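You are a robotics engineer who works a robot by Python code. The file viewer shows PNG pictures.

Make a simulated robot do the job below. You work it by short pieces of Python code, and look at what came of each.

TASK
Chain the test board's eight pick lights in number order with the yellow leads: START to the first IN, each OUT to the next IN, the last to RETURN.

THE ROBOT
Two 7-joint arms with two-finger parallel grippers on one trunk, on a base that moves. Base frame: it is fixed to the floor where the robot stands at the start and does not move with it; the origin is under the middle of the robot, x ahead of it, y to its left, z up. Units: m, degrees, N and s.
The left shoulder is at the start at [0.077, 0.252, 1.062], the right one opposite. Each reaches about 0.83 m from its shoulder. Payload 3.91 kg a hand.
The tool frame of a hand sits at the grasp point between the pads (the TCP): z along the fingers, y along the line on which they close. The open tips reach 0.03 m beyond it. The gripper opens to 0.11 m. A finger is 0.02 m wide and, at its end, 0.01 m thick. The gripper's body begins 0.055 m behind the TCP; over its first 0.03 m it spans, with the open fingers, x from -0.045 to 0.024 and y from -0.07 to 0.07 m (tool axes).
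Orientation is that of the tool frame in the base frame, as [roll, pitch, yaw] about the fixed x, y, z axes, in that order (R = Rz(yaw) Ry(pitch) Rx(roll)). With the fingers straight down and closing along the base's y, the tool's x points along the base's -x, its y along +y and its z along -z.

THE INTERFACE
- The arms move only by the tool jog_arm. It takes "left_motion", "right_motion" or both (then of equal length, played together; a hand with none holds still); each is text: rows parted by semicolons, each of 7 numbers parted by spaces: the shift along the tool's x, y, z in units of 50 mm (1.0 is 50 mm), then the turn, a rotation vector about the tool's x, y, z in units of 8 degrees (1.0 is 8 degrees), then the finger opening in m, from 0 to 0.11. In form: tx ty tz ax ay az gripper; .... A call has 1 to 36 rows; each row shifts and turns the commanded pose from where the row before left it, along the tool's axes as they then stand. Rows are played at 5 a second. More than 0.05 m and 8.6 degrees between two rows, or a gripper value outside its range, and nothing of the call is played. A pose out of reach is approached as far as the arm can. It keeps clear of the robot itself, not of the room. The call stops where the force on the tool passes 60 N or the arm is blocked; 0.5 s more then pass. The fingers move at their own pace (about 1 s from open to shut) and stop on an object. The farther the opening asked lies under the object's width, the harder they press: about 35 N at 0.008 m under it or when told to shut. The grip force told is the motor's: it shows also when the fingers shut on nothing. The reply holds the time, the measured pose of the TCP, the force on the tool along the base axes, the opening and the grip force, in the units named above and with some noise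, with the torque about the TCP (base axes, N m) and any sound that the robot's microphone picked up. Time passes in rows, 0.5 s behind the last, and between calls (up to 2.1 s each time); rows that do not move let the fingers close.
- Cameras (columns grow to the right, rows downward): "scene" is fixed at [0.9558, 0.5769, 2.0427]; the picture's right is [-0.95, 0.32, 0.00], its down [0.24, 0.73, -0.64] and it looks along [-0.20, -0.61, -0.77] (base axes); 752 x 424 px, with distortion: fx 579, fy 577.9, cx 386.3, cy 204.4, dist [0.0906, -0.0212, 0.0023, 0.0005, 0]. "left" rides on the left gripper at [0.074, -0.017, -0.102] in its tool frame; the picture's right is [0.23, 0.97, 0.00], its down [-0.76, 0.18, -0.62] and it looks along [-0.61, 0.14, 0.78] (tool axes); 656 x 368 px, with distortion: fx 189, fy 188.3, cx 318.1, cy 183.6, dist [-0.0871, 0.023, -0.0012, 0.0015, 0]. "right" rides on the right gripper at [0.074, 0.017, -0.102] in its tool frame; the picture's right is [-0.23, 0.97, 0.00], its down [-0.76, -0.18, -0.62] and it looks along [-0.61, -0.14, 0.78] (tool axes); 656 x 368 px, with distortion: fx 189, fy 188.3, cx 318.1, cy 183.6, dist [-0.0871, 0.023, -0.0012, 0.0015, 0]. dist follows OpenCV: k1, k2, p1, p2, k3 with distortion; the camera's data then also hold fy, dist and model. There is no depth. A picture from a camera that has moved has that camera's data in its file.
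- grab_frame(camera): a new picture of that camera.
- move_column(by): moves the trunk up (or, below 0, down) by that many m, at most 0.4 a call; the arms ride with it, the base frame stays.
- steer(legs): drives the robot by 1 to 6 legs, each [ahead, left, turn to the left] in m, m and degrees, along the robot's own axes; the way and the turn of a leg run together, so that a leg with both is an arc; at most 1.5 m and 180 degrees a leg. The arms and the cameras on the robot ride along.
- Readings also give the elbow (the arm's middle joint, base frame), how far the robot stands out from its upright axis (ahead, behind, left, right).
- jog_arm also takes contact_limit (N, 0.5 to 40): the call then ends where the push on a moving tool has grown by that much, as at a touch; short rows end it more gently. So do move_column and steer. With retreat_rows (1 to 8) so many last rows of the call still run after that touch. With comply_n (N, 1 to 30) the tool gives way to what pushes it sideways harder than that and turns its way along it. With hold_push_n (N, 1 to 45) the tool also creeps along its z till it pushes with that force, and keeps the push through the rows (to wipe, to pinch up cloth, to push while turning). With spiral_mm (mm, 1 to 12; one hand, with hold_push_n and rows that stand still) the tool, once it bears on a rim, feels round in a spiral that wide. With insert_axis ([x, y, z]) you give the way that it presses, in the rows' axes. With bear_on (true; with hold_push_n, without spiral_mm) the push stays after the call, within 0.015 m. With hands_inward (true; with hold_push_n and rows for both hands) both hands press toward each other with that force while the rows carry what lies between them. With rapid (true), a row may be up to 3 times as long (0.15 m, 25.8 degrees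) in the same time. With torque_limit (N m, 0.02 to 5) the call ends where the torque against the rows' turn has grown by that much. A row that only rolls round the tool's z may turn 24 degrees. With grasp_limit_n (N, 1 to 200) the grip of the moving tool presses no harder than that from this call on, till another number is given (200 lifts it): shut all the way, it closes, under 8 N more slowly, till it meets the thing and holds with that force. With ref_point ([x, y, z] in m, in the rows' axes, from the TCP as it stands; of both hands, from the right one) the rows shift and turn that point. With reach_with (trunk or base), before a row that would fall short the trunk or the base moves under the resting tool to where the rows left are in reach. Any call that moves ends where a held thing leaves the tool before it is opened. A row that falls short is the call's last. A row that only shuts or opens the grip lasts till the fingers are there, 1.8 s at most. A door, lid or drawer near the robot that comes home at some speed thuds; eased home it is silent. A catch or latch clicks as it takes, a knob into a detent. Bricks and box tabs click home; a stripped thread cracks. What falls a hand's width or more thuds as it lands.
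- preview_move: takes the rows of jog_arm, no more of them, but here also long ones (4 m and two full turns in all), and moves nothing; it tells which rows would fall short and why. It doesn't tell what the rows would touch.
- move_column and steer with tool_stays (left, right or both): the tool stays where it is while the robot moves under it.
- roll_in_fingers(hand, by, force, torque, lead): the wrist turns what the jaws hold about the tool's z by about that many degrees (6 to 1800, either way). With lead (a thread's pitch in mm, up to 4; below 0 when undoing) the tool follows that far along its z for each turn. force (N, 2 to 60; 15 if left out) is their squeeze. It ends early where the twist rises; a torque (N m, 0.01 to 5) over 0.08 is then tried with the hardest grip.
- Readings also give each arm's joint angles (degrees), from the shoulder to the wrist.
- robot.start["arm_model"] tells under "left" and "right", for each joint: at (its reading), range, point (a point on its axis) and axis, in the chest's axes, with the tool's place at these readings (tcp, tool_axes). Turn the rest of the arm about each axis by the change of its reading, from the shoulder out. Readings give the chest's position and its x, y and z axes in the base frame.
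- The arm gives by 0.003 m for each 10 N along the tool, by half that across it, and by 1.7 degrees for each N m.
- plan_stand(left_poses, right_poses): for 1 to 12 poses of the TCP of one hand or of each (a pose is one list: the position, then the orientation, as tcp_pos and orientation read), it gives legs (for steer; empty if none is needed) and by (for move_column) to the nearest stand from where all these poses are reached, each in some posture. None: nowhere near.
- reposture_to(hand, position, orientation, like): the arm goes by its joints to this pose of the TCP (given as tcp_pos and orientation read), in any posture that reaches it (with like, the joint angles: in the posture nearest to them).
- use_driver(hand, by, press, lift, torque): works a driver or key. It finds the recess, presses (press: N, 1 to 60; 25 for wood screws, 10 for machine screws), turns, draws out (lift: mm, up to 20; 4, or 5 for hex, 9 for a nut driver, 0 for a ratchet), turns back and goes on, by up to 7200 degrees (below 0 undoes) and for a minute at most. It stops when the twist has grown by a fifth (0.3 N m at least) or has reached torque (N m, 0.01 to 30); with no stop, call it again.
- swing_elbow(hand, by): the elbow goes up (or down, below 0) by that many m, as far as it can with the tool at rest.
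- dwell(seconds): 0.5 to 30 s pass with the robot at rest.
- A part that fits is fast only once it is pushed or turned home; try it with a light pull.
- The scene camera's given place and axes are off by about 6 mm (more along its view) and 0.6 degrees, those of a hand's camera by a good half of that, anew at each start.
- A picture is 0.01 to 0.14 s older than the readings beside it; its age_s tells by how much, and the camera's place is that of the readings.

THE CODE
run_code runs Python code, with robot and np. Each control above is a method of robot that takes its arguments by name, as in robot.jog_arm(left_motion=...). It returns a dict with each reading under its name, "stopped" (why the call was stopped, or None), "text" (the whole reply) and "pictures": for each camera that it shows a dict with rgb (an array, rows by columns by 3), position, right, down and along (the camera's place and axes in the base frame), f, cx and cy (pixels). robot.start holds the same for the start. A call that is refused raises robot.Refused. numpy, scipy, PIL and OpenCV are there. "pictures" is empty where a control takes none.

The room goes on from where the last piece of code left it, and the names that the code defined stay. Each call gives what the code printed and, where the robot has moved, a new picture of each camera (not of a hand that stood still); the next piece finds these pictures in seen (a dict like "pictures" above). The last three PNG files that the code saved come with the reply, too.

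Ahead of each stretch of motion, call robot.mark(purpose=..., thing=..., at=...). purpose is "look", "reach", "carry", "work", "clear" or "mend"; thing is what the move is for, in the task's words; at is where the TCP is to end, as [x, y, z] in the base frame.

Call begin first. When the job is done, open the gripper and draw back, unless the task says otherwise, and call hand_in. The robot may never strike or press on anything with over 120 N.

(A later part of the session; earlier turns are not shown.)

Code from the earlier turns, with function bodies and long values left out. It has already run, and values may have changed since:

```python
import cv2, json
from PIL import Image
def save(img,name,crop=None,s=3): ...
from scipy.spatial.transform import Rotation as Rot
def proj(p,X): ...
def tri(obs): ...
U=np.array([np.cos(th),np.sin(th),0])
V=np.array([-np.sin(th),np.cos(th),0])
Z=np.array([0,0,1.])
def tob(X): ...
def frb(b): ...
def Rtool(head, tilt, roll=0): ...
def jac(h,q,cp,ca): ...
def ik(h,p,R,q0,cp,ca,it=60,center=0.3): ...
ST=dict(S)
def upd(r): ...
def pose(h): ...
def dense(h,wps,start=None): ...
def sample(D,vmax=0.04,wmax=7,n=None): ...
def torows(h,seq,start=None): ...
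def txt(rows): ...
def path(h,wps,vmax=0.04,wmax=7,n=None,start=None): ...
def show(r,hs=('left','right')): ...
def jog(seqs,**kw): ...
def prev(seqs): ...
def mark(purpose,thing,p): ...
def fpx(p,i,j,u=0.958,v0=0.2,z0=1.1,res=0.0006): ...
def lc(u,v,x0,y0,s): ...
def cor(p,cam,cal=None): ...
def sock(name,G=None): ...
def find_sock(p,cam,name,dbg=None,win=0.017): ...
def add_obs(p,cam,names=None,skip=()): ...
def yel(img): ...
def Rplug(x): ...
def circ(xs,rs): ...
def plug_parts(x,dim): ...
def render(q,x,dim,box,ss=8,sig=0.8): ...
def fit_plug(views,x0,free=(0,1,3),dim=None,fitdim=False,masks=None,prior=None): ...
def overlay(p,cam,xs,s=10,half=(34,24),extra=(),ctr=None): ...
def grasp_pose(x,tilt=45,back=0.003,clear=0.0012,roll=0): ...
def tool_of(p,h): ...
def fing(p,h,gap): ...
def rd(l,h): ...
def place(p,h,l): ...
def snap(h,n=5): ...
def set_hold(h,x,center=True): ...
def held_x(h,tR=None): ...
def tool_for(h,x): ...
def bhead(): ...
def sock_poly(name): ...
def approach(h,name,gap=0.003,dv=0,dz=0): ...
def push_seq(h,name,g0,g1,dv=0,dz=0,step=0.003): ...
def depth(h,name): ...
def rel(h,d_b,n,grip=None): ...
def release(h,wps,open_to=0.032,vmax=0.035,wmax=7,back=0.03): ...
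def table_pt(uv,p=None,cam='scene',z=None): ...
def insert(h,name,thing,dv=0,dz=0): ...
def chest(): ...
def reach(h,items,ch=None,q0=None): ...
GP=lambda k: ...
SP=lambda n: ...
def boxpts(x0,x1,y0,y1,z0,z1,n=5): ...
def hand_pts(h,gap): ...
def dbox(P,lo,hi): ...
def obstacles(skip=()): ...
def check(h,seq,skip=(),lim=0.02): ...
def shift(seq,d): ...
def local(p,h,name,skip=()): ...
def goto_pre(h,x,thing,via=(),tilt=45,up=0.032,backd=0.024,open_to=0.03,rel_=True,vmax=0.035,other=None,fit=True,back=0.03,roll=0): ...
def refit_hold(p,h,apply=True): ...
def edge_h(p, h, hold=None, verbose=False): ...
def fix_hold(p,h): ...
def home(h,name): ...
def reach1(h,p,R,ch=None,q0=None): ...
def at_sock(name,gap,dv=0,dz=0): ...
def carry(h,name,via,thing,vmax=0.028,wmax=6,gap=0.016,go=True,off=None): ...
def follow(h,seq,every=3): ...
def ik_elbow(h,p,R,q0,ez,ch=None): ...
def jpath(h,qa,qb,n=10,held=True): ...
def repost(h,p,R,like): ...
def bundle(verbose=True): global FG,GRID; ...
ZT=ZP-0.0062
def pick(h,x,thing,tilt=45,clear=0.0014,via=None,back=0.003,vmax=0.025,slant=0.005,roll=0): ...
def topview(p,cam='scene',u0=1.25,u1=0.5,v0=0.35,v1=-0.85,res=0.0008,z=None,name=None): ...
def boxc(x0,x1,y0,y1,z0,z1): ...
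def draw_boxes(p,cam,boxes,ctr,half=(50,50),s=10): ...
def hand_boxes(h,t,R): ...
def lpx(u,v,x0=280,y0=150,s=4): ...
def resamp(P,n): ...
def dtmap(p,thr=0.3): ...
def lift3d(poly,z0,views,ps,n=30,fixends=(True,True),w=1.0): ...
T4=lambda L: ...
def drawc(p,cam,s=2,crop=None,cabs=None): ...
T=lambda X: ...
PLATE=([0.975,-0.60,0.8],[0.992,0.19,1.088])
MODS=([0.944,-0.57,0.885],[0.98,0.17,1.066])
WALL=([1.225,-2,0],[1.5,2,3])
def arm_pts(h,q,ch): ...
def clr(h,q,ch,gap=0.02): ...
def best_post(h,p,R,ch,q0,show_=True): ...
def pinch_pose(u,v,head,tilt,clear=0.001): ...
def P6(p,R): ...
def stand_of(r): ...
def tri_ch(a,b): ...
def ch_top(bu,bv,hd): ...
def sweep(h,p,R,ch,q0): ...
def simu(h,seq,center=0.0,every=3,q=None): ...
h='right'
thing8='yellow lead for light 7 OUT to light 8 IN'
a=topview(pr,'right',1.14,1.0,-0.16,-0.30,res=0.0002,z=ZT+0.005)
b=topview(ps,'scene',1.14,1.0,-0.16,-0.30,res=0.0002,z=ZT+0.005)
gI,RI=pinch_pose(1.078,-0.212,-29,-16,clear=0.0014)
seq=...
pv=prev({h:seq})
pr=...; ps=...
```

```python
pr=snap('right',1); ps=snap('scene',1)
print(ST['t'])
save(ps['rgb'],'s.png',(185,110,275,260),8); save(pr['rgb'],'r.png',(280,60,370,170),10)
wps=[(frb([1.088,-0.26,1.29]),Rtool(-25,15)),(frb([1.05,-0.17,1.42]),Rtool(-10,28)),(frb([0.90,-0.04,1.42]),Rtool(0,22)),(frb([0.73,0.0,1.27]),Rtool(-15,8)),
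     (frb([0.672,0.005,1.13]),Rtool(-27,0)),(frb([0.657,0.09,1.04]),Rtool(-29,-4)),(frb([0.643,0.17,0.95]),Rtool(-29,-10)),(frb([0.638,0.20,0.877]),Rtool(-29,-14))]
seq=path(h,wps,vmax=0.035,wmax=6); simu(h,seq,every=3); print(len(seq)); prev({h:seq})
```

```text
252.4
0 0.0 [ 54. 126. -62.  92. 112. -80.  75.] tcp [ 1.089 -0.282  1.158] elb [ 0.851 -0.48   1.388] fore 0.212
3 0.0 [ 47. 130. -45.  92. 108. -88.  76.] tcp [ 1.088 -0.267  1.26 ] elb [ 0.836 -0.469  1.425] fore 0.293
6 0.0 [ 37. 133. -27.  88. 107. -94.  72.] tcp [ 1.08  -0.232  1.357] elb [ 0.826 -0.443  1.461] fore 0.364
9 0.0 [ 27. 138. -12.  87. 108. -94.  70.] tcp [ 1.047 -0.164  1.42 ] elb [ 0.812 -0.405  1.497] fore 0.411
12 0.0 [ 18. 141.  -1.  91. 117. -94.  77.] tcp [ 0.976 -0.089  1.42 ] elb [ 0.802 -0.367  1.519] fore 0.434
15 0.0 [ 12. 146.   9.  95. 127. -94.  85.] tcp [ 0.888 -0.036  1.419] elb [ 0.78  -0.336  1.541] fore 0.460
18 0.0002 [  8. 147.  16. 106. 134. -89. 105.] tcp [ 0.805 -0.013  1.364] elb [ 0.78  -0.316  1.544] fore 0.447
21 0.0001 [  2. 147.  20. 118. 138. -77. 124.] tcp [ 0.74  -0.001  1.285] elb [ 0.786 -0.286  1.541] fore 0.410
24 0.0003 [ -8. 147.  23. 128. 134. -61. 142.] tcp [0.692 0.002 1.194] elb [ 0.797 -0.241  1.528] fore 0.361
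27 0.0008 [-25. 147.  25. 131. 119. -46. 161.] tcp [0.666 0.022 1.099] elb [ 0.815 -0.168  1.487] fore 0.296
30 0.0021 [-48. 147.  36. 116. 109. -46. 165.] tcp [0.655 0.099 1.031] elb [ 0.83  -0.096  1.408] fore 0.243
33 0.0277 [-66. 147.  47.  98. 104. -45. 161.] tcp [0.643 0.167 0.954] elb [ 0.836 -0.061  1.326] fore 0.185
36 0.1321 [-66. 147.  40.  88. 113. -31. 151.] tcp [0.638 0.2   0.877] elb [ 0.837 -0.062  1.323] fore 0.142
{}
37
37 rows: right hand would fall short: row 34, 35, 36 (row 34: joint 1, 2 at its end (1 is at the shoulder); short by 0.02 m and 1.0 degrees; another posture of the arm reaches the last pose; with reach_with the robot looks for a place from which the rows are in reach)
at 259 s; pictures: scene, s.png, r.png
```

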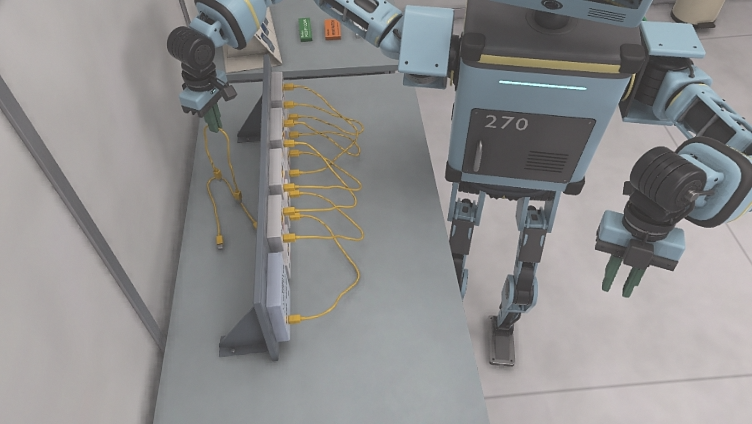

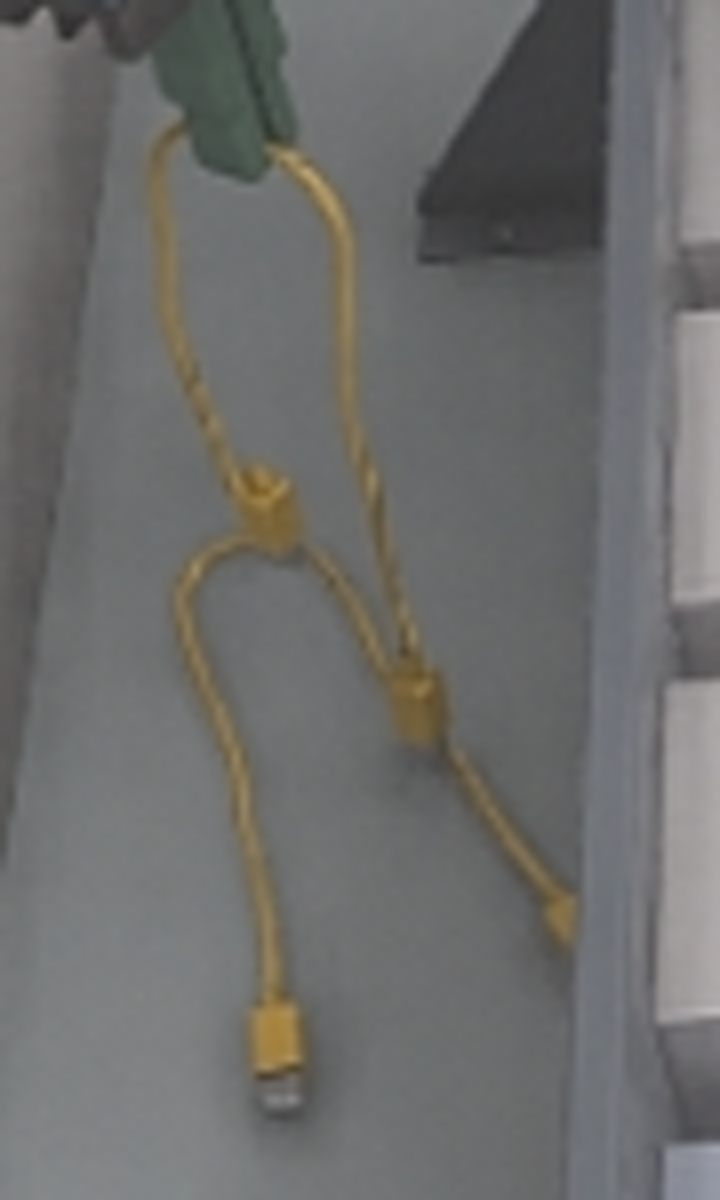

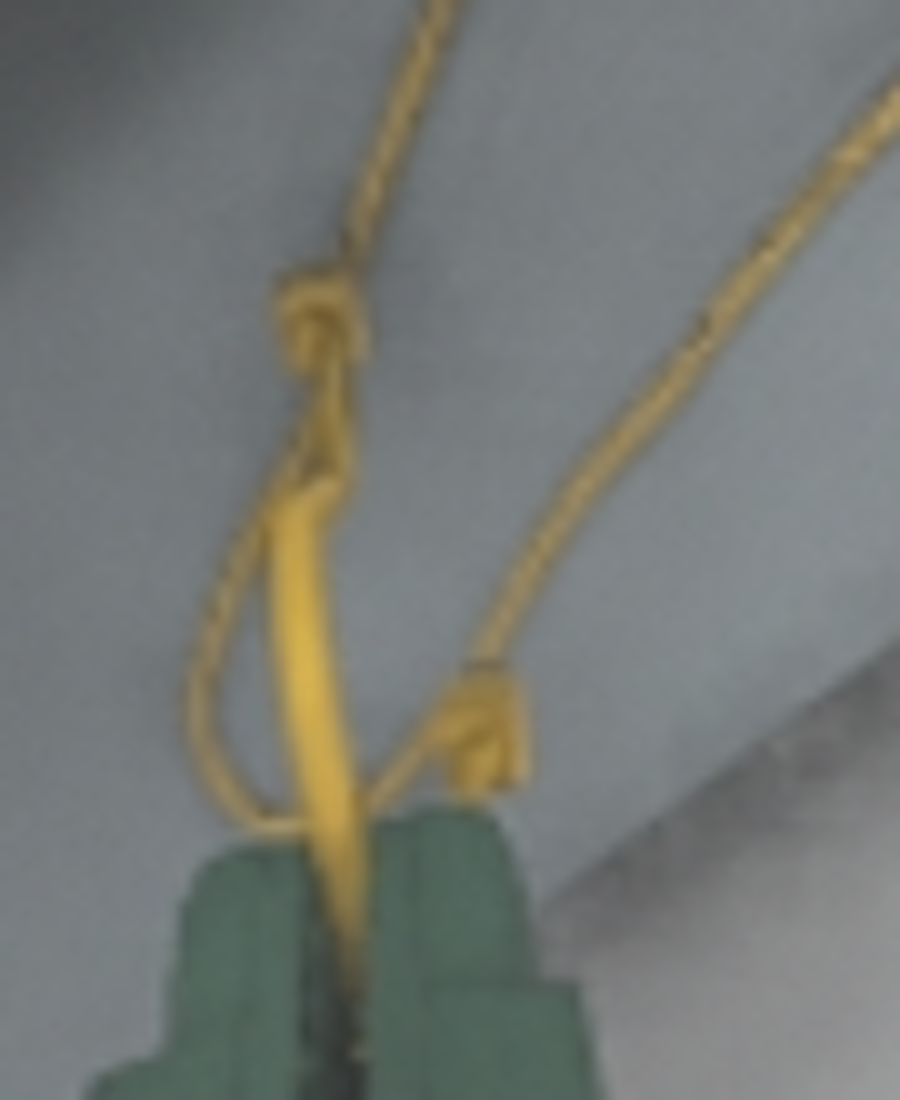

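```python
for a,b in (((420,705),(318,318)),((270,505),(483,738))):
    X,e=tri([(cor(ps,'scene'),(a[0]/8+184.5,a[1]/8+109.5)),(cor(pr,'right'),(b[0]/10+279.5,b[1]/10+59.5))]); print(tob(X),e)
lay=[(frb([0.672,0.005,1.13]),Rtool(-27,0)),(frb([0.657,0.09,1.04]),Rtool(-29,-4)),(frb([0.643,0.17,0.95]),Rtool(-29,-10)),(frb([0.638,0.20,0.877]),Rtool(-29,-14))]
for nm,top in (('A',[(frb([1.10,-0.24,1.28]),Rtool(-15,30)),(frb([1.09,-0.12,1.42]),Rtool(15,60)),(frb([0.93,0.08,1.42]),Rtool(40,60)),(frb([0.75,0.10,1.27]),Rtool(15,25))]),
               ('B',[(frb([1.10,-0.15,1.22]),Rtool(0,25)),(frb([1.10,0.0,1.36]),Rtool(25,55)),(frb([1.03,0.10,1.42]),Rtool(40,65)),(frb([0.88,0.16,1.40]),Rtool(50,55)),(frb([0.73,0.10,1.25]),Rtool(15,22))])):
    seq=path(h,top+lay,vmax=0.04,wmax=8); print(nm,len(seq)); simu(h,seq,every=4,center=0.1); prev({h:seq[::2]+seq[-1:]})
```

```text
[ 1.0901 -0.2968  0.8435] [0.0018, 0.0018]
[ 1.1304 -0.3032  0.9445] [0.0105, 0.0105]
A 38
0 0.0 [ 54. 126. -62.  93. 110. -79.  75.] tcp [ 1.091 -0.279  1.159] elb [ 0.851 -0.48   1.387] fore 0.212
4 0.0 [ 47. 131. -39. 102.  90. -83.  76.] tcp [ 1.1   -0.235  1.29 ] elb [ 0.832 -0.47   1.429] fore 0.299
8 0.0 [ 43. 128. -19. 104.  77. -78.  65.] tcp [ 1.093 -0.148  1.411] elb [ 0.841 -0.453  1.434] fore 0.338
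12 0.0 [ 24. 123.   3. 106.  73. -74.  67.] tcp [ 1.038 -0.017  1.42 ] elb [ 0.869 -0.389  1.442] fore 0.339
16 0.0 [  4. 130.  25. 109.  79. -72.  74.] tcp [0.922 0.082 1.419] elb [ 0.855 -0.32   1.48 ] fore 0.382
20 0.0 [-14. 140.  41. 110.  99. -86. 100.] tcp [0.799 0.098 1.328] elb [ 0.827 -0.23   1.501] fore 0.403
24 0.0 [-28. 141.  48. 115. 112. -84. 132.] tcp [0.717 0.076 1.224] elb [ 0.837 -0.177  1.471] fore 0.361
28 0.0 [-29. 133.  40. 133. 113. -66. 166.] tcp [0.673 0.005 1.134] elb [ 0.869 -0.2    1.442] fore 0.299
32 0.0 [-52. 146.  40. 114. 106. -48. 166.] tcp [0.654 0.108 1.022] elb [ 0.836 -0.09   1.388] fore 0.234
36 0.1103 [-66. 147.  42.  89. 111. -34. 153.] tcp [0.639 0.195 0.894] elb [ 0.837 -0.062  1.324] fore 0.152
37 0.132 [-66. 147.  40.  88. 113. -31. 151.] tcp [0.638 0.2   0.877] elb [ 0.838 -0.062  1.323] fore 0.142
{}
20 rows: right hand would fall short: row 18, 19, 20 (row 18: joint 1, 2 at its end (1 is at the shoulder); short by 0.007 m and 0.0 degrees; another posture of the arm reaches the last pose; with reach_with the robot looks for a place from which the rows are in reach)
B 39
0 0.0 [ 54. 124. -62.  93. 110. -78.  75.] tcp [ 1.091 -0.268  1.146] elb [ 0.858 -0.475  1.381] fore 0.201
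4 0.0 [ 43. 117. -37. 100.  90. -81.  72.] tcp [ 1.1   -0.158  1.214] elb [ 0.883 -0.431  1.384] fore 0.239
8 0.0 [ 25. 114.  -6.  99.  74. -76.  66.] tcp [ 1.1   -0.045  1.321] elb [ 0.896 -0.384  1.397] fore 0.283
12 0.0 [  3. 122.  17.  94.  71. -62.  63.] tcp [1.059 0.073 1.411] elb [ 0.884 -0.324  1.441] fore 0.334
16 0.0 [ -9. 131.  32.  99.  78. -63.  68.] tcp [0.925 0.151 1.409] elb [ 0.86  -0.269  1.474] fore 0.373
20 0.0 [-19. 140.  45. 105.  94. -81.  91.] tcp [0.797 0.142 1.341] elb [ 0.83  -0.211  1.492] fore 0.400
24 0.0 [-29. 141.  50. 113. 110. -86. 123.] tcp [0.72  0.089 1.234] elb [ 0.835 -0.172  1.469] fore 0.366
28 0.0 [-28. 133.  44. 130. 114. -72. 158.] tcp [0.681 0.013 1.158] elb [ 0.866 -0.2    1.446] fore 0.315
32 0.0 [-46. 143.  39. 120. 107. -52. 168.] tcp [0.659 0.079 1.051] elb [ 0.845 -0.115  1.41 ] fore 0.252
36 0.0608 [-66. 147.  45.  94. 107. -40. 158.] tcp [0.641 0.18  0.931] elb [ 0.836 -0.062  1.325] fore 0.173
38 0.132 [-66. 147.  40.  88. 113. -31. 151.] tcp [0.638 0.2   0.877] elb [ 0.838 -0.062  1.323] fore 0.142
{}
21 rows: every row is in reach
at 263 s; pictures: scene
```

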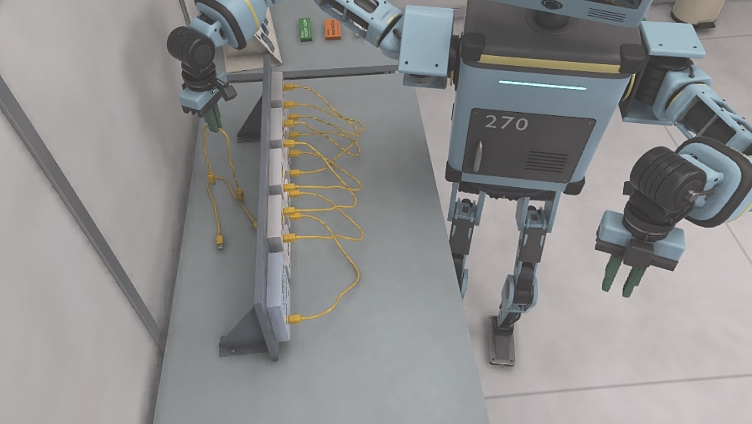

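```python
up=[(frb([1.095,-0.24,1.29]),Rtool(-15,25)),(frb([1.075,-0.16,1.44]),Rtool(5,48))]
seq_up=path(h,up,vmax=0.04,wmax=7); qa=simu(h,seq_up,every=4)
ch=chest()
for (pb,Rb,ez) in ((frb([0.72,0.03,1.27]),Rtool(0,22),1.30),(frb([0.78,0.06,1.36]),Rtool(25,35),1.30),(frb([0.72,0.04,1.30]),Rtool(20,25),1.30)):
    qb,e=ik_elbow(h,pb,Rb,[100,60,-60,120,90,-100,100],ez); qb,e,mg,pts=ik(h,pb,Rb,qb,*ch,it=9,center=0); print('target',qb.round(),e,mg)
    for s_ in np.linspace(0,1,9):
        pos,Rt,J,pts=jac(h,qa*(1-s_)+qb*s_,*ch); print('   ',tob(pos+0.025*Rt[:,2]).round(3),'z',tob(Rt[:,2]).round(2),'elb',tob(pts[3]).round(2))
    seq=path(h,lay,vmax=0.035,wmax=7,start=(pb,Rb,0.0)); simu(h,seq,every=4,q=qb)
```

```text
0 0.0 [ 53. 126. -62.  93. 111. -79.  74.] tcp [ 1.091 -0.279  1.159] elb [ 0.852 -0.479  1.388] fore 0.213
4 0.0 [ 44. 132. -38.  98.  98. -84.  73.] tcp [ 1.095 -0.238  1.296] elb [ 0.83  -0.463  1.44 ] fore 0.313
8 0.0 [ 37. 136. -18.  98.  92. -80.  64.] tcp [ 1.078 -0.169  1.426] elb [ 0.809 -0.444  1.477] fore 0.391
9 0.0 [ 36. 137. -16.  98.  91. -80.  63.] tcp [ 1.075 -0.16   1.44 ] elb [ 0.807 -0.44   1.482] fore 0.397
{}
target [ 132.   50.  -96.  119.  106. -115.  141.] 8.737357725661476e-05 0.0
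    [ 1.094 -0.158  1.423] z [ 0.74  0.06 -0.67] elb [ 0.81 -0.44  1.48]
    [ 1.094 -0.172  1.326] z [ 0.54  0.12 -0.83] elb [ 0.85 -0.46  1.42]
    [ 1.065 -0.143  1.245] z [ 0.33  0.19 -0.93] elb [ 0.88 -0.46  1.36]
    [ 1.013 -0.091  1.193] z [ 0.12  0.23 -0.97] elb [ 0.91 -0.42  1.3 ]
    [ 0.946 -0.037  1.172] z [-0.02  0.21 -0.98] elb [ 0.93 -0.37  1.27]
    [0.876 0.006 1.175] z [-0.08  0.15 -0.99] elb [ 0.94 -0.31  1.27]
    [0.812 0.03  1.193] z [-0.02  0.08 -1.  ] elb [ 0.93 -0.25  1.29]
    [0.762 0.036 1.218] z [ 0.14  0.02 -0.99] elb [ 0.92 -0.2   1.33]
    [0.729 0.03  1.247] z [ 0.37  0.   -0.93] elb [ 0.88 -0.16  1.39]
0 0.0 [ 131.   51.  -96.  122.  107. -113.  146.] tcp [0.713 0.023 1.255] elb [ 0.887 -0.167  1.386] fore 0.284
4 0.0 [ 120.   58. -100.  132.  104.  -92.  171.] tcp [0.676 0.005 1.147] elb [ 0.911 -0.182  1.333] fore 0.216
8 0.0006 [ 109.   50. -108.  120.   93.  -75.  172.] tcp [0.659 0.08  1.05 ] elb [ 0.893 -0.13   1.3  ] fore 0.179
12 0.0 [  95.   38. -109.   98.   89.  -61.  163.] tcp [0.643 0.169 0.952] elb [ 0.855 -0.073  1.243] fore 0.140
15 0.0 [  86.   33. -109.   84.   89.  -52.  155.] tcp [0.638 0.2   0.877] elb [ 0.83  -0.055  1.195] fore 0.110
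{}
target [ 143.   52.  -99.  112.   91. -115.  100.] 0.00012873819115809227 0.0
    [ 1.094 -0.158  1.423] z [ 0.74  0.06 -0.67] elb [ 0.81 -0.44  1.48]
    [ 1.103 -0.181  1.337] z [ 0.58  0.12 -0.81] elb [ 0.84 -0.47  1.42]
    [ 1.087 -0.157  1.262] z [ 0.4   0.19 -0.9 ] elb [ 0.88 -0.46  1.35]
    [ 1.05  -0.104  1.214] z [ 0.23  0.25 -0.94] elb [ 0.91 -0.43  1.3 ]
    [ 0.997 -0.041  1.2  ] z [ 0.12  0.28 -0.95] elb [ 0.93 -0.38  1.28]
    [0.938 0.013 1.213] z [ 0.09  0.27 -0.96] elb [ 0.94 -0.32  1.28]
    [0.88  0.05  1.246] z [ 0.16  0.25 -0.95] elb [ 0.93 -0.26  1.31]
    [0.831 0.068 1.289] z [ 0.31  0.24 -0.92] elb [ 0.92 -0.22  1.36]
    [0.793 0.066 1.34 ] z [ 0.52  0.24 -0.82] elb [ 0.88 -0.2   1.42]
0 0.0003 [ 143.   52.  -99.  114.   94. -115.  107.] tcp [0.771 0.051 1.347] elb [ 0.884 -0.201  1.419] fore 0.322
4 0.0 [ 136.   54. -101.  126.  107. -107.  145.] tcp [0.714 0.012 1.251] elb [ 0.894 -0.193  1.393] fore 0.288
8 0.0 [ 125.   58. -106.  132.  105.  -89.  170.] tcp [0.677 0.005 1.148] elb [ 0.909 -0.187  1.349] fore 0.231
12 0.0 [ 114.   49. -114.  120.   95.  -72.  172.] tcp [0.659 0.079 1.051] elb [ 0.89  -0.128  1.317] fore 0.196
16 0.0 [  99.   37. -114.   98.   92.  -58.  163.] tcp [0.643 0.169 0.953] elb [ 0.852 -0.068  1.259] fore 0.154
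19 0.0 [  89.   32. -113.   84.   92.  -49.  155.] tcp [0.638 0.2   0.877] elb [ 0.827 -0.05   1.207] fore 0.121
{}
target [ 133.   50.  -92.  119.  102. -115.  121.] 9.428999330273076e-05 0.0
    [ 1.094 -0.158  1.423] z [ 0.74  0.06 -0.67] elb [ 0.81 -0.44  1.48]
    [ 1.095 -0.171  1.332] z [ 0.56  0.12 -0.82] elb [ 0.85 -0.46  1.42]
    [ 1.068 -0.142  1.255] z [ 0.35  0.2  -0.91] elb [ 0.88 -0.46  1.36]
    [ 1.019 -0.09   1.207] z [ 0.17  0.25 -0.95] elb [ 0.91 -0.42  1.31]
    [ 0.956 -0.034  1.189] z [ 0.03  0.26 -0.97] elb [ 0.93 -0.37  1.28]
    [0.887 0.012 1.196] z [-0.02  0.22 -0.97] elb [ 0.94 -0.31  1.27]
    [0.822 0.039 1.217] z [ 0.03  0.18 -0.98] elb [ 0.93 -0.25  1.3 ]
    [0.768 0.048 1.246] z [ 0.18  0.15 -0.97] elb [ 0.92 -0.2   1.34]
    [0.73  0.044 1.277] z [ 0.4   0.14 -0.91] elb [ 0.88 -0.17  1.4 ]
0 0.0 [ 132.   51.  -92.  121.  103. -114.  126.] tcp [0.716 0.033 1.29 ] elb [ 0.885 -0.171  1.395] fore 0.296
4 0.0 [ 125.   56.  -95.  129.  108. -102.  156.] tcp [0.689 0.007 1.205] elb [ 0.903 -0.178  1.359] fore 0.250
8 0.0094 [ 115.   57. -104.  131.   98.  -83.  172.] tcp [0.667 0.021 1.102] elb [ 0.911 -0.173  1.317] fore 0.195
12 0.0 [ 103.   45. -108.  110.   90.  -69.  169.] tcp [0.651 0.122 1.008] elb [ 0.878 -0.101  1.276] fore 0.160
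16 0.0 [  88.   34. -108.   86.   89.  -54.  156.] tcp [0.639 0.196 0.892] elb [ 0.835 -0.058  1.204] fore 0.114
17 0.0 [  86.   33. -108.   84.   89.  -52.  155.] tcp [0.638 0.2   0.877] elb [ 0.83  -0.056  1.194] fore 0.109
{}
at 263 s; pictures: none, as the robot has not moved
```

```python
lay=[(frb([0.678,0.015,1.15]),Rtool(-5,6)),(frb([0.662,0.09,1.05]),Rtool(-14,0)),(frb([0.646,0.18,0.955]),Rtool(-22,-6)),(frb([0.638,0.215,0.877]),Rtool(-27,-12))]
top=[(frb([1.085,-0.18,1.175]),Rtool(-15,-4)),(frb([1.08,-0.03,1.20]),Rtool(10,8)),(frb([1.085,0.04,1.31]),Rtool(25,42)),(frb([1.05,0.08,1.44]),Rtool(35,68)),(frb([0.90,0.12,1.43]),Rtool(45,62)),(frb([0.74,0.07,1.29]),Rtool(20,32))]
seq=path(h,top+lay,vmax=0.04,wmax=8); print(len(seq))
simu(h,seq,every=3,center=0.0); prev({h:path(h,top+lay,vmax=0.06,wmax=12)})
p_,R_=pose(h); qs_,e=ik_elbow(h,p_,R_,ST['right_joint angles'],1.27); print(qs_.round())
simu(h,seq,every=3,center=0.0,q=qs_)
```

```text
39
0 0.0 [ 53. 122. -61.  91. 113. -81.  74.] tcp [ 1.088 -0.262  1.148] elb [ 0.864 -0.47   1.378] fore 0.203
3 0.0 [ 42. 106. -33.  84. 104. -95.  70.] tcp [ 1.084 -0.148  1.181] elb [ 0.912 -0.401  1.337] fore 0.213
6 0.0105 [  68.   75.  -28.   79.   67. -115.   58.] tcp [ 1.08  -0.034  1.198] elb [ 0.938 -0.28   1.235] fore 0.111
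9 0.0 [  76.   72.  -32.   86.   52. -111.   50.] tcp [1.083 0.018 1.258] elb [ 0.937 -0.256  1.241] fore 0.124
12 0.0 [  86.   68.  -34.   90.   39. -103.   41.] tcp [1.081 0.053 1.355] elb [ 0.934 -0.233  1.258] fore 0.149
15 0.0 [ 93.  63. -35.  95.  32. -97.  37.] tcp [1.04  0.086 1.44 ] elb [ 0.928 -0.208  1.272] fore 0.173
18 0.0 [  95.   54.  -37.  104.   35. -110.   43.] tcp [0.925 0.118 1.433] elb [ 0.91  -0.157  1.278] fore 0.190
21 0.0165 [ 122.   53.  -74.  110.   63. -115.   81.] tcp [0.82  0.106 1.386] elb [ 0.897 -0.166  1.361] fore 0.266
24 0.0009 [ 131.   49.  -94.  117.   89. -115.  114.] tcp [0.745 0.073 1.298] elb [ 0.88  -0.16   1.395] fore 0.296
27 0.0 [ 123.   52.  -94.  127.  102. -106.  143.] tcp [0.696 0.029 1.207] elb [ 0.894 -0.158  1.358] fore 0.252
30 0.0 [111.  54. -99. 127.  97. -90. 157.] tcp [0.67  0.036 1.107] elb [ 0.903 -0.151  1.309] fore 0.191
33 0.0 [ 100.   44. -102.  110.   89.  -78.  157.] tcp [0.657 0.118 1.021] elb [ 0.877 -0.099  1.267] fore 0.154
36 0.0 [  89.   34. -102.   88.   87.  -66.  153.] tcp [0.643 0.194 0.93 ] elb [ 0.837 -0.058  1.212] fore 0.123
38 0.0 [  82.   30. -102.   79.   87.  -58.  151.] tcp [0.638 0.215 0.877] elb [ 0.818 -0.05   1.178] fore 0.106
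{}
27 rows: every row is in reach
[  95.  117.  -77.   92.   91. -101.   79.]
0 0.0 [  95.  114.  -76.   91.   92. -102.   78.] tcp [ 1.088 -0.262  1.148] elb [ 0.881 -0.481  1.271] fore 0.151
3 0.0 [  95.   97.  -69.   84.   90. -109.   72.] tcp [ 1.084 -0.148  1.181] elb [ 0.924 -0.391  1.271] fore 0.146
6 0.0 [  96.   81.  -66.   79.   78. -109.   60.] tcp [ 1.08  -0.034  1.198] elb [ 0.939 -0.299  1.271] fore 0.146
9 0.0 [ 101.   77.  -65.   86.   63. -103.   55.] tcp [1.083 0.018 1.258] elb [ 0.938 -0.281  1.279] fore 0.159
12 0.0 [107.  74. -64.  90.  49. -97.  48.] tcp [1.081 0.053 1.355] elb [ 0.936 -0.264  1.294] fore 0.182
15 0.0 [111.  70. -62.  95.  41. -90.  45.] tcp [1.04  0.086 1.44 ] elb [ 0.932 -0.246  1.308] fore 0.203
18 0.0 [ 112.   62.  -62.  104.   47. -102.   53.] tcp [0.925 0.118 1.433] elb [ 0.921 -0.203  1.321] fore 0.223
21 0.0114 [ 124.   53.  -77.  110.   64. -115.   81.] tcp [0.82  0.106 1.386] elb [ 0.897 -0.17   1.366] fore 0.270
24 0.0009 [ 131.   49.  -94.  117.   89. -115.  114.] tcp [0.745 0.073 1.298] elb [ 0.88  -0.16   1.395] fore 0.296
27 0.0 [ 123.   52.  -94.  127.  102. -106.  143.] tcp [0.696 0.029 1.207] elb [ 0.894 -0.158  1.358] fore 0.252
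30 0.0 [111.  54. -99. 127.  97. -90. 157.] tcp [0.67  0.036 1.107] elb [ 0.903 -0.151  1.309] fore 0.191
33 0.0 [ 100.   44. -102.  110.   89.  -78.  157.] tcp [0.657 0.118 1.021] elb [ 0.877 -0.099  1.267] fore 0.154
36 0.0 [  89.   34. -102.   88.   87.  -66.  153.] tcp [0.643 0.194 0.93 ] elb [ 0.837 -0.058  1.212] fore 0.123
38 0.0 [  82.   30. -102.   79.   87.  -58.  151.] tcp [0.638 0.215 0.877] elb [ 0.818 -0.05   1.178] fore 0.106
{}
at 266 s; pictures: scene
```

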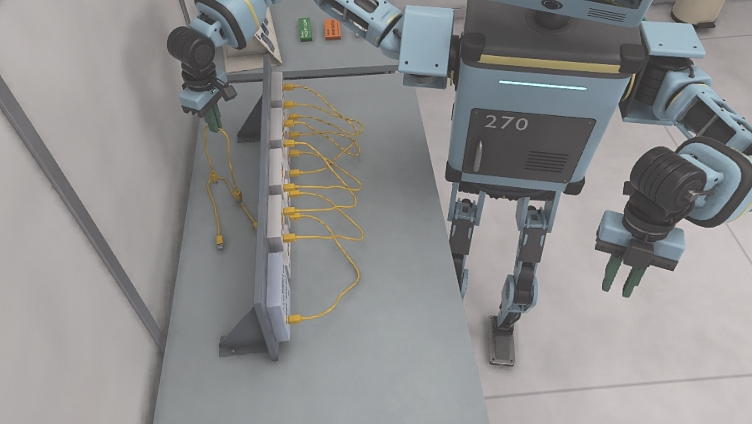

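```python
def Rlean(head,d,ang,tilt=0):
    a=np.radians(d); f=np.cos(a)*U+np.sin(a)*V
    return Rot.from_rotvec(np.cross(f,Z)*np.radians(ang)).as_matrix()@Rtool(head,tilt)
print(tob(Rlean(0,90,30)[:,2]))
lay=[(frb([0.678,0.02,1.145]),Rlean(-5,85,12)),(frb([0.662,0.10,1.045]),Rlean(-14,85,8)),(frb([0.646,0.185,0.95]),Rlean(-22,85,3,-6)),(frb([0.638,0.215,0.877]),Rtool(-27,-12))]
top=[(frb([1.085,-0.17,1.175]),Rlean(-25,70,5)),(frb([1.08,0.0,1.205]),Rlean(-20,65,22)),(frb([1.08,0.07,1.31]),Rlean(-18,60,48)),(frb([1.045,0.11,1.43]),Rlean(-15,62,68)),(frb([0.90,0.15,1.42]),Rlean(-8,75,66)),(frb([0.75,0.10,1.29]),Rlean(-5,85,42))]
seq=path(h,top+lay,vmax=0.04,wmax=8); print(len(seq))
simu(h,seq,every=3,center=0.0); prev({h:path(h,top+lay,vmax=0.05,wmax=10)})
print([tob(p_+0.027*R_[:,2]).round(2).tolist() for p_,R_,g_ in seq[10:26]])
```

```text
[ 0.     0.5   -0.866]
38
0 0.0 [ 54. 123. -62.  92. 112. -79.  76.] tcp [ 1.088 -0.262  1.147] elb [ 0.861 -0.472  1.379] fore 0.202
3 0.0 [ 46. 112. -41.  89. 107. -84.  85.] tcp [ 1.084 -0.149  1.179] elb [ 0.898 -0.423  1.355] fore 0.216
6 0.0 [ 39.  87.  -8.  86.  83. -96.  92.] tcp [ 1.081 -0.033  1.195] elb [ 0.935 -0.343  1.256] fore 0.131
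9 0.0 [ 58.  71.  -8.  87.  63. -95.  90.] tcp [1.08  0.048 1.263] elb [ 0.935 -0.273  1.212] fore 0.096
12 0.0 [ 75.  64. -12.  86.  53. -90.  88.] tcp [1.072 0.089 1.372] elb [ 0.931 -0.225  1.231] fore 0.125
15 0.0 [ 80.  58. -14.  93.  50. -88.  92.] tcp [1.005 0.128 1.429] elb [ 0.921 -0.186  1.235] fore 0.140
18 0.0 [ 81.  51. -16. 105.  52. -96. 104.] tcp [0.89  0.15  1.418] elb [ 0.905 -0.15   1.227] fore 0.146
21 0.0 [  78.   47.  -18.  117.   59. -111.  119.] tcp [0.799 0.126 1.351] elb [ 0.893 -0.132  1.209] fore 0.143
24 0.0006 [  73.   49.  -25.  129.   72. -115.  136.] tcp [0.732 0.085 1.264] elb [ 0.896 -0.145  1.191] fore 0.126
27 0.0003 [  70.   53.  -37.  138.   84. -115.  152.] tcp [0.686 0.026 1.173] elb [ 0.903 -0.163  1.185] fore 0.111
30 0.0 [  62.   46.  -48.  128.   71. -111.  153.] tcp [0.667 0.069 1.076] elb [ 0.877 -0.144  1.136] fore 0.072
33 0.0 [  59.   36.  -54.  106.   61. -101.  149.] tcp [0.653 0.151 0.993] elb [ 0.836 -0.112  1.102] fore 0.072
36 0.0 [ 55.  27. -55.  82.  58. -87. 143.] tcp [0.64  0.21  0.894] elb [ 0.79  -0.092  1.068] fore 0.101
37 0.0 [ 55.  25. -55.  79.  58. -84. 142.] tcp [0.638 0.215 0.877] elb [ 0.784 -0.091  1.063] fore 0.106
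{}
31 rows: every row is in reach
[[1.09, 0.08, 1.28], [1.09, 0.1, 1.32], [1.08, 0.11, 1.36], [1.07, 0.12, 1.4], [1.05, 0.13, 1.42], [1.01, 0.15, 1.42], [0.98, 0.16, 1.42], [0.94, 0.17, 1.41], [0.9, 0.17, 1.41], [0.86, 0.17, 1.39], [0.83, 0.16, 1.36], [0.8, 0.15, 1.33], [0.78, 0.13, 1.3], [0.75, 0.12, 1.27], [0.73, 0.1, 1.24], [0.72, 0.08, 1.21]]
at 269 s; pictures: scene
```

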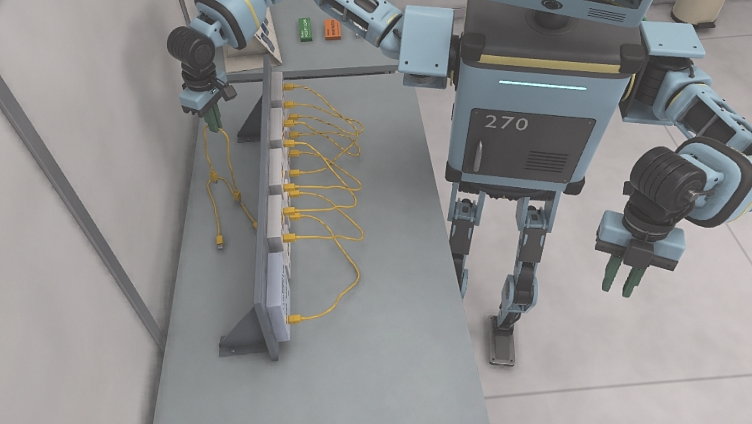

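```python
top=[(frb([1.085,-0.17,1.175]),Rlean(-25,70,5)),(frb([1.08,-0.01,1.205]),Rlean(-20,65,22)),(frb([1.08,0.05,1.31]),Rlean(-18,58,48)),(frb([1.045,0.08,1.43]),Rlean(-15,58,66)),(frb([0.90,0.10,1.42]),Rlean(-8,70,64)),(frb([0.76,0.06,1.30]),Rlean(-5,80,42))]
seq=path(h,top,vmax=0.032,wmax=7); print(len(seq))
simu(h,seq,every=3,center=0.0); pv=prev({h:seq})
if 'every row is in reach' in pv['text']:
    mark('carry',thing8,frb([0.638,0.215,0.877])); r=jog({h:seq})
    pr=snap('right',1); ps=snap('scene',1); save(ps['rgb'],'s.png',(190,0,490,400),3)
```

```text
29
0 0.0 [ 54. 123. -63.  92. 113. -79.  76.] tcp [ 1.088 -0.266  1.145] elb [ 0.86  -0.473  1.379] fore 0.201
3 0.0 [ 48. 115. -46.  90. 109. -84.  83.] tcp [ 1.085 -0.176  1.174] elb [ 0.89  -0.434  1.363] fore 0.217
6 0.0 [ 42. 103. -28.  88. 100. -85.  90.] tcp [ 1.082 -0.082  1.189] elb [ 0.918 -0.39   1.324] fore 0.200
9 0.0 [ 47.  80.  -8.  87.  74. -95.  92.] tcp [1.08  0.004 1.215] elb [ 0.937 -0.317  1.231] fore 0.108
12 0.0 [ 59.  75.  -9.  91.  63. -89.  92.] tcp [1.08  0.046 1.298] elb [ 0.938 -0.289  1.227] fore 0.113
15 0.0 [ 76.  68. -14.  90.  54. -91.  89.] tcp [1.068 0.068 1.389] elb [ 0.935 -0.242  1.24 ] fore 0.137
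18 0.0 [ 80.  64. -15.  98.  52. -92.  94.] tcp [1.003 0.09  1.428] elb [ 0.93  -0.219  1.242] fore 0.148
21 0.0 [ 80.  59. -15. 110.  55. -99. 105.] tcp [0.909 0.1   1.421] elb [ 0.923 -0.194  1.236] fore 0.152
24 0.0 [  82.   53.  -18.  118.   62. -112.  117.] tcp [0.826 0.09  1.381] elb [ 0.911 -0.162  1.235] fore 0.160
27 0.0001 [  76.   54.  -20.  129.   72. -115.  131.] tcp [0.767 0.065 1.311] elb [ 0.912 -0.169  1.214] fore 0.141
28 0.0 [  75.   55.  -20.  131.   73. -115.  133.] tcp [0.76 0.06 1.3 ] elb [ 0.912 -0.172  1.21 ] fore 0.137
{}
29 rows: every row is in reach
t 277.9 stopped: None
right tcp_b [0.7612 0.0627 1.2985] head -3.2 tilt 6.2 roll 41.5 F_b [-0.  -0.3  0. ] T_b [-0.02  0.03  0.02] gap 0.0029 grip 35.0 q [87.4, 65.7, -38.2, 130.8, 79.3, -101.8, 136.1] elb [ 0.932 -0.216  1.258]
right joints allow a turn about the tool's z of: [40.0, -310.0]
at 279 s; pictures: scene, right, s.png
```

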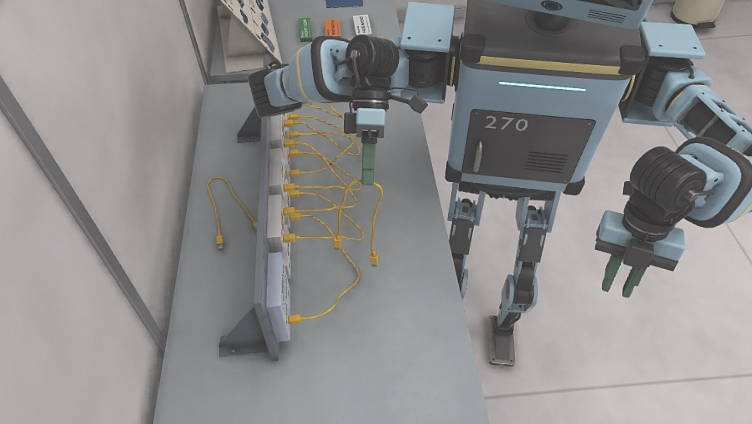

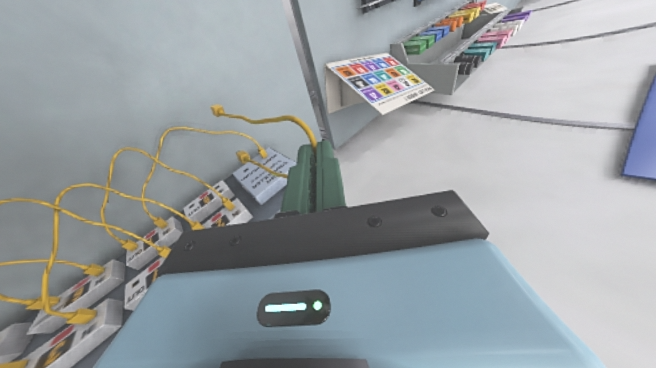

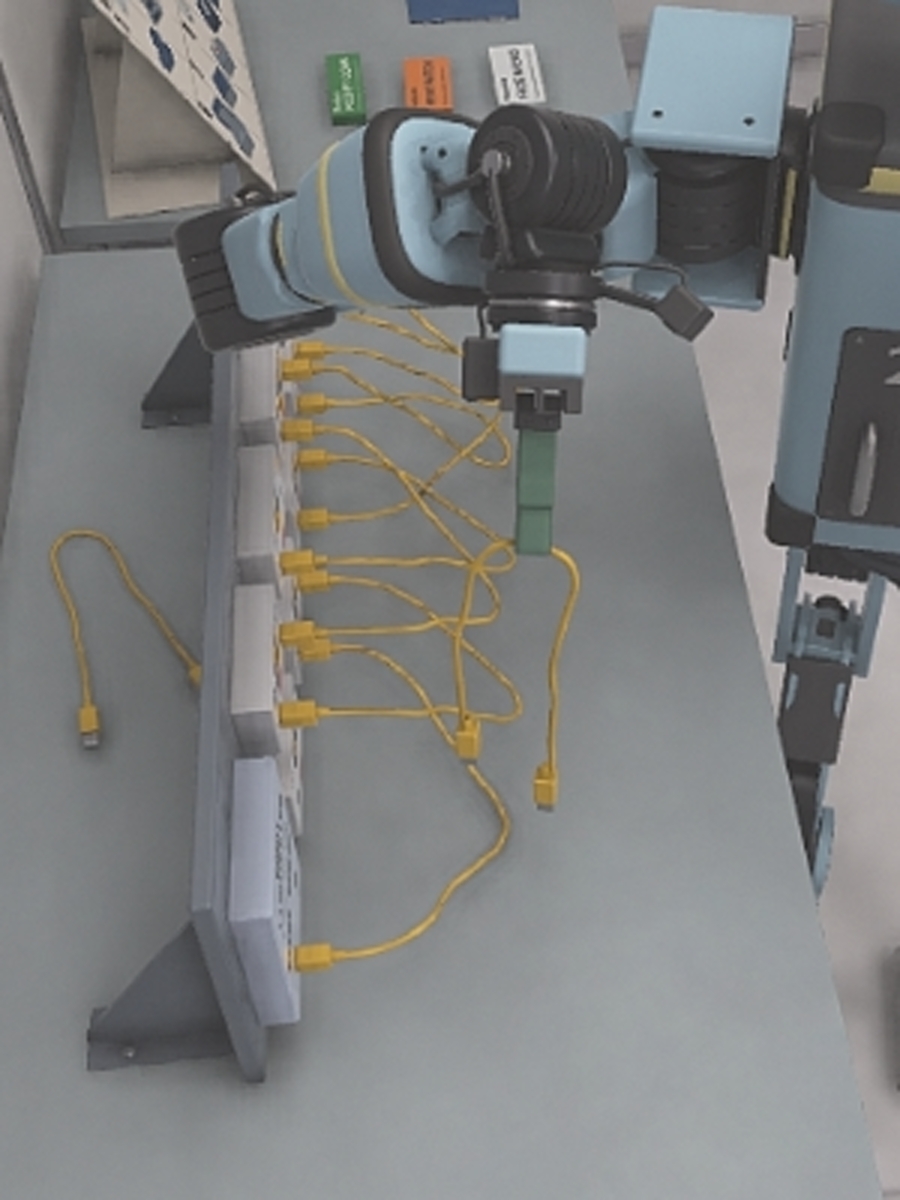

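```python
for a,b in (((545/3+190,788/3),(217,110)),((468/3+190,742/3),(243,157))):
    X,e=tri([(cor(ps,'scene'),a),(cor(pr,'right'),b)]); print(tob(X),e)
lay=[(frb([0.685,0.005,1.185]),Rlean(-5,85,24)),(frb([0.672,0.015,1.115]),Rlean(-8,88,16)),(frb([0.66,0.095,1.04]),Rlean(-14,88,10)),(frb([0.646,0.18,0.95]),Rlean(-22,85,3,-6)),(frb([0.638,0.212,0.878]),Rtool(-27,-12))]
seq=path(h,lay,vmax=0.024,wmax=6); print(len(seq))
simu(h,seq,every=3,center=0.0); check(h,seq); pv=prev({h:seq})
```

```text
[0.761  0.0785 1.0222] [0.0008, 0.0008]
[0.8204 0.0665 1.0803] [0.0112, 0.0112]
24
0 0.0 [  87.   65.  -38.  132.   81. -103.  138.] tcp [0.753 0.055 1.292] elb [ 0.932 -0.217  1.256] fore 0.161
3 0.0 [  85.   65.  -40.  141.   87. -105.  149.] tcp [0.714 0.02  1.246] elb [ 0.931 -0.212  1.249] fore 0.154
6 0.004 [  80.   62.  -45.  144.   86. -105.  156.] tcp [0.685 0.005 1.184] elb [ 0.926 -0.201  1.227] fore 0.130
9 0.0 [  72.   59.  -52.  142.   79. -102.  158.] tcp [0.672 0.015 1.115] elb [ 0.918 -0.19   1.194] fore 0.098
12 0.0 [  68.   52.  -59.  131.   71. -101.  157.] tcp [0.664 0.063 1.066] elb [ 0.897 -0.158  1.165] fore 0.077
15 0.0 [ 67.  44. -62. 117.  67. -98. 155.] tcp [0.657 0.116 1.02 ] elb [ 0.872 -0.127  1.142] fore 0.067
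18 0.0 [ 65.  37. -64. 101.  65. -92. 151.] tcp [0.649 0.165 0.97 ] elb [ 0.843 -0.102  1.12 ] fore 0.070
21 0.0 [ 62.  31. -64.  87.  64. -84. 148.] tcp [0.641 0.2   0.91 ] elb [ 0.815 -0.089  1.096] fore 0.081
23 0.0 [ 60.  29. -64.  80.  64. -79. 146.] tcp [0.638 0.212 0.878] elb [ 0.802 -0.086  1.084] fore 0.090
{}
close: {('finger', 'table'): (0.0056, 23)}
24 rows: right hand would fall short: row 7 (row 7: joint 4 at its end (1 is at the shoulder); short by 0.025 m and 3.0 degrees; another posture of the arm reaches the last pose; with reach_with the robot looks for a place from which the rows are in reach)
at 282 s; pictures: scene
```

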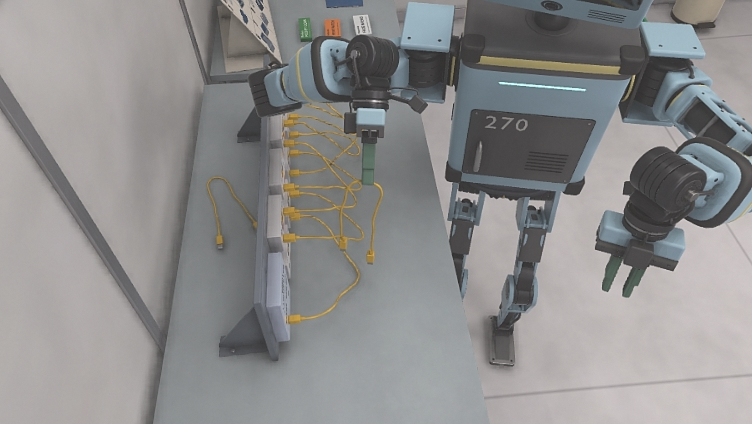

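```python
def Rl2(head,d,ang,tilt): return Rlean(head,d,ang,tilt)
lay=[(frb([0.70,0.0,1.21]),Rl2(-5,85,22,-10)),(frb([0.676,-0.012,1.147]),Rl2(-5,88,14,-18)),(frb([0.672,0.045,1.105]),Rl2(-8,88,12,-18)),(frb([0.665,0.125,1.04]),Rl2(-14,88,8,-17)),(frb([0.655,0.21,0.955]),Rl2(-22,88,3,-16)),(frb([0.648,0.262,0.879]),Rtool(-28,-15))]
seq=path(h,lay,vmax=0.024,wmax=6); print(len(seq))
simu(h,seq,every=3,center=0.0); check(h,seq); pv=prev({h:seq})
```

```text
26
0 0.0 [  87.   66.  -38.  132.   82. -102.  138.] tcp [0.754 0.054 1.292] elb [ 0.933 -0.22   1.256] fore 0.161
3 0.0 [  82.   69.  -37.  137.   94. -100.  144.] tcp [0.719 0.015 1.245] elb [ 0.936 -0.237  1.247] fore 0.148
6 0.0 [ 73.  72. -39. 141.  99. -92. 145.] tcp [ 0.689 -0.006  1.186] elb [ 0.937 -0.255  1.23 ] fore 0.124
9 0.0 [ 64.  70. -44. 139.  94. -85. 144.] tcp [0.674 0.006 1.127] elb [ 0.934 -0.253  1.205] fore 0.091
12 0.0 [ 64.  60. -49. 128.  86. -86. 144.] tcp [0.67  0.065 1.089] elb [ 0.917 -0.203  1.173] fore 0.066
15 0.0 [ 63.  51. -54. 116.  79. -86. 144.] tcp [0.666 0.119 1.045] elb [ 0.893 -0.163  1.147] fore 0.052
18 0.0 [ 63.  42. -58. 102.  74. -84. 143.] tcp [0.66  0.171 0.998] elb [ 0.864 -0.126  1.126] fore 0.050
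21 0.0 [ 64.  34. -61.  86.  70. -81. 141.] tcp [0.654 0.217 0.946] elb [ 0.828 -0.092  1.11 ] fore 0.068
24 0.0 [ 64.  24. -63.  68.  68. -77. 138.] tcp [0.649 0.257 0.888] elb [ 0.784 -0.061  1.097] fore 0.102
25 0.0 [ 64.  23. -63.  65.  67. -76. 137.] tcp [0.648 0.262 0.879] elb [ 0.776 -0.056  1.095] fore 0.109
{}
close: {('finger', 'table'): (0.0064, 25)}
26 rows: every row is in reach
at 285 s; pictures: scene
```

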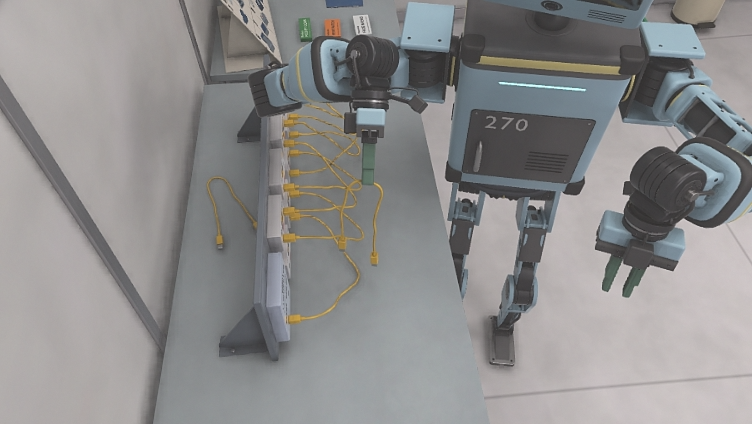

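```python
def clr(h,q,ch,gap=0.02):
    pos,Rt,pts,fore,drum=arm_pts(h,q,ch); out={}; J=jac(h,q,*ch)[2]
    ax=J[3:,3]; a=np.cross(ax,[0.3,0.5,0.8]); a/=np.linalg.norm(a); b=np.cross(ax,a); an=np.linspace(0,2*np.pi,24,endpoint=False); ring=np.cos(an)[:,None]*a+np.sin(an)[:,None]*b
    parts={'fore':fore,'drum':drum,'elbow':np.vstack([pts[3]+ax*s+ring*0.045 for s in (-0.058,-0.03,0,0.03,0.058)])}; parts.update({k:v@Rt.T+pos for k,v in hand_pts(h,gap).items()})
    for k,P in parts.items():
        P=tob(P); out[k]=(min(dbox(P,*PLATE),dbox(P,*MODS)),dbox(P,*WALL))
    return out
simu(h,seq,every=30)
q_=ST['right_joint angles']; pos,Rt,J,pts=jac(h,q_,*chest()); ax=J[3:,3]; a=np.cross(ax,[0.3,0.5,0.8]); a/=np.linalg.norm(a); b=np.cross(ax,a); an=np.linspace(0,2*np.pi,24,endpoint=False); ring=np.cos(an)[:,None]*a+np.sin(an)[:,None]*b
im=cv2.resize(ps['rgb'][30:150,220:400],None,fx=6,fy=6,interpolation=cv2.INTER_CUBIC)
for s in (-0.058,0.058):
    for uv in proj(cor(ps,'scene'),pts[3]+ax*s+ring*0.045): cv2.circle(im,tuple(int(t) for t in (uv-[220,30]+.5)*6),2,(255,0,0),-1)
Image.fromarray(im).save('a.png')
```

```text
0 0.0 [  87.   66.  -38.  132.   82. -102.  138.] tcp [0.754 0.054 1.292] elb [ 0.933 -0.22   1.256] fore 0.161
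25 0.0 [ 64.  23. -63.  65.  67. -76. 137.] tcp [0.648 0.262 0.879] elb [ 0.776 -0.056  1.095] fore 0.109
{('elbow', 'board'): (0.028, 14)}
at 285 s; pictures: a.png
```

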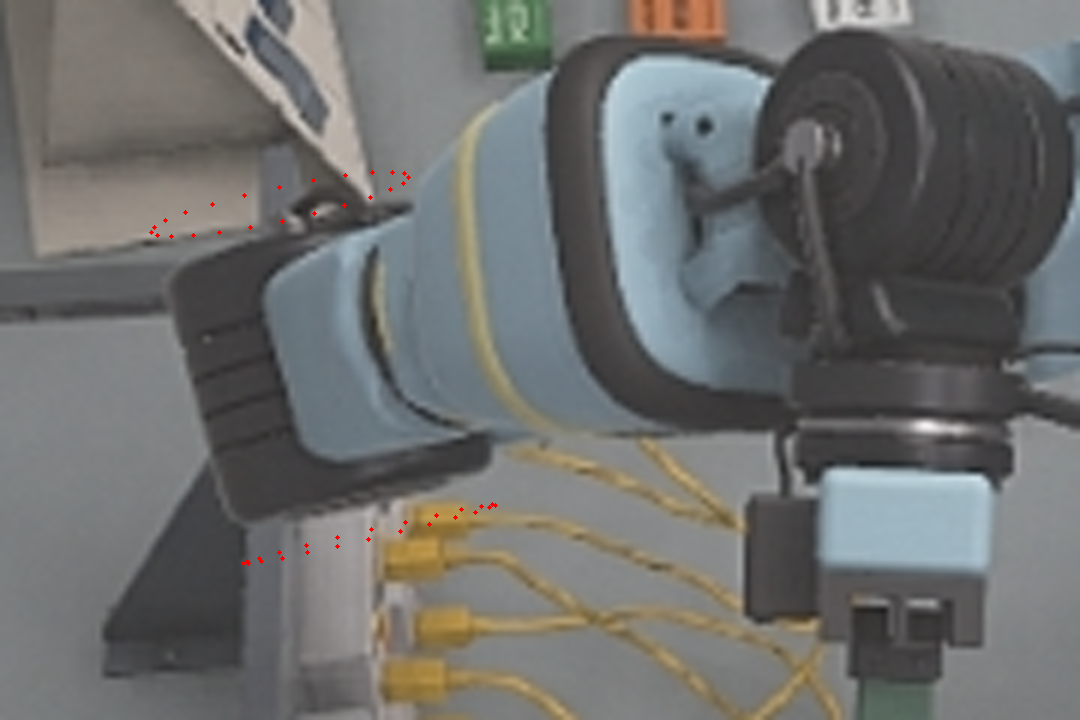

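```python
mark('carry',thing8,seq[-1][0]); r=jog({h:seq[:14]}); rest=seq[14:]
print({k:np.round(v,3).tolist() for k,v in clr(h,ST['right_joint angles'],chest()).items() if min(v)<0.1})
simu(h,rest,every=4)
pr=snap('right',1); ps=snap('scene',1); save(ps['rgb'],'s.png',(290,100,490,340),4); save(pr['rgb'],'r.png',(60,0,400,220),4)
```

```text
t 289.2 stopped: None
right tcp_b [0.6672 0.0839 1.0763] head -11.1 tilt -19.4 roll 9.9 F_b [-0.6 -0.3  0.3] T_b [0.02 0.   0.  ] gap 0.0029 grip 34.9 q [64.1, 57.0, -51.6, 124.0, 83.4, -86.3, 144.5] elb [ 0.908 -0.185  1.165]
right joints allow a turn about the tool's z of: [30.0, -310.0]
{'fore': [0.063, 0.274], 'elbow': [0.032, 0.254]}
0 0.0 [ 64.  54. -53. 120.  81. -86. 144.] tcp [0.667 0.101 1.06 ] elb [ 0.902 -0.176  1.156] fore 0.057
4 0.0 [ 64.  43. -59. 102.  74. -84. 143.] tcp [0.66  0.171 0.998] elb [ 0.864 -0.126  1.128] fore 0.050
8 0.0 [ 64.  31. -62.  80.  70. -80. 140.] tcp [0.652 0.231 0.927] elb [ 0.815 -0.082  1.106] fore 0.077
11 0.0 [ 64.  23. -64.  64.  68. -76. 137.] tcp [0.648 0.262 0.879] elb [ 0.776 -0.056  1.096] fore 0.109
{('elbow', 'board'): (0.029, 0)}
at 289 s; pictures: scene, right, s.png, r.png
```

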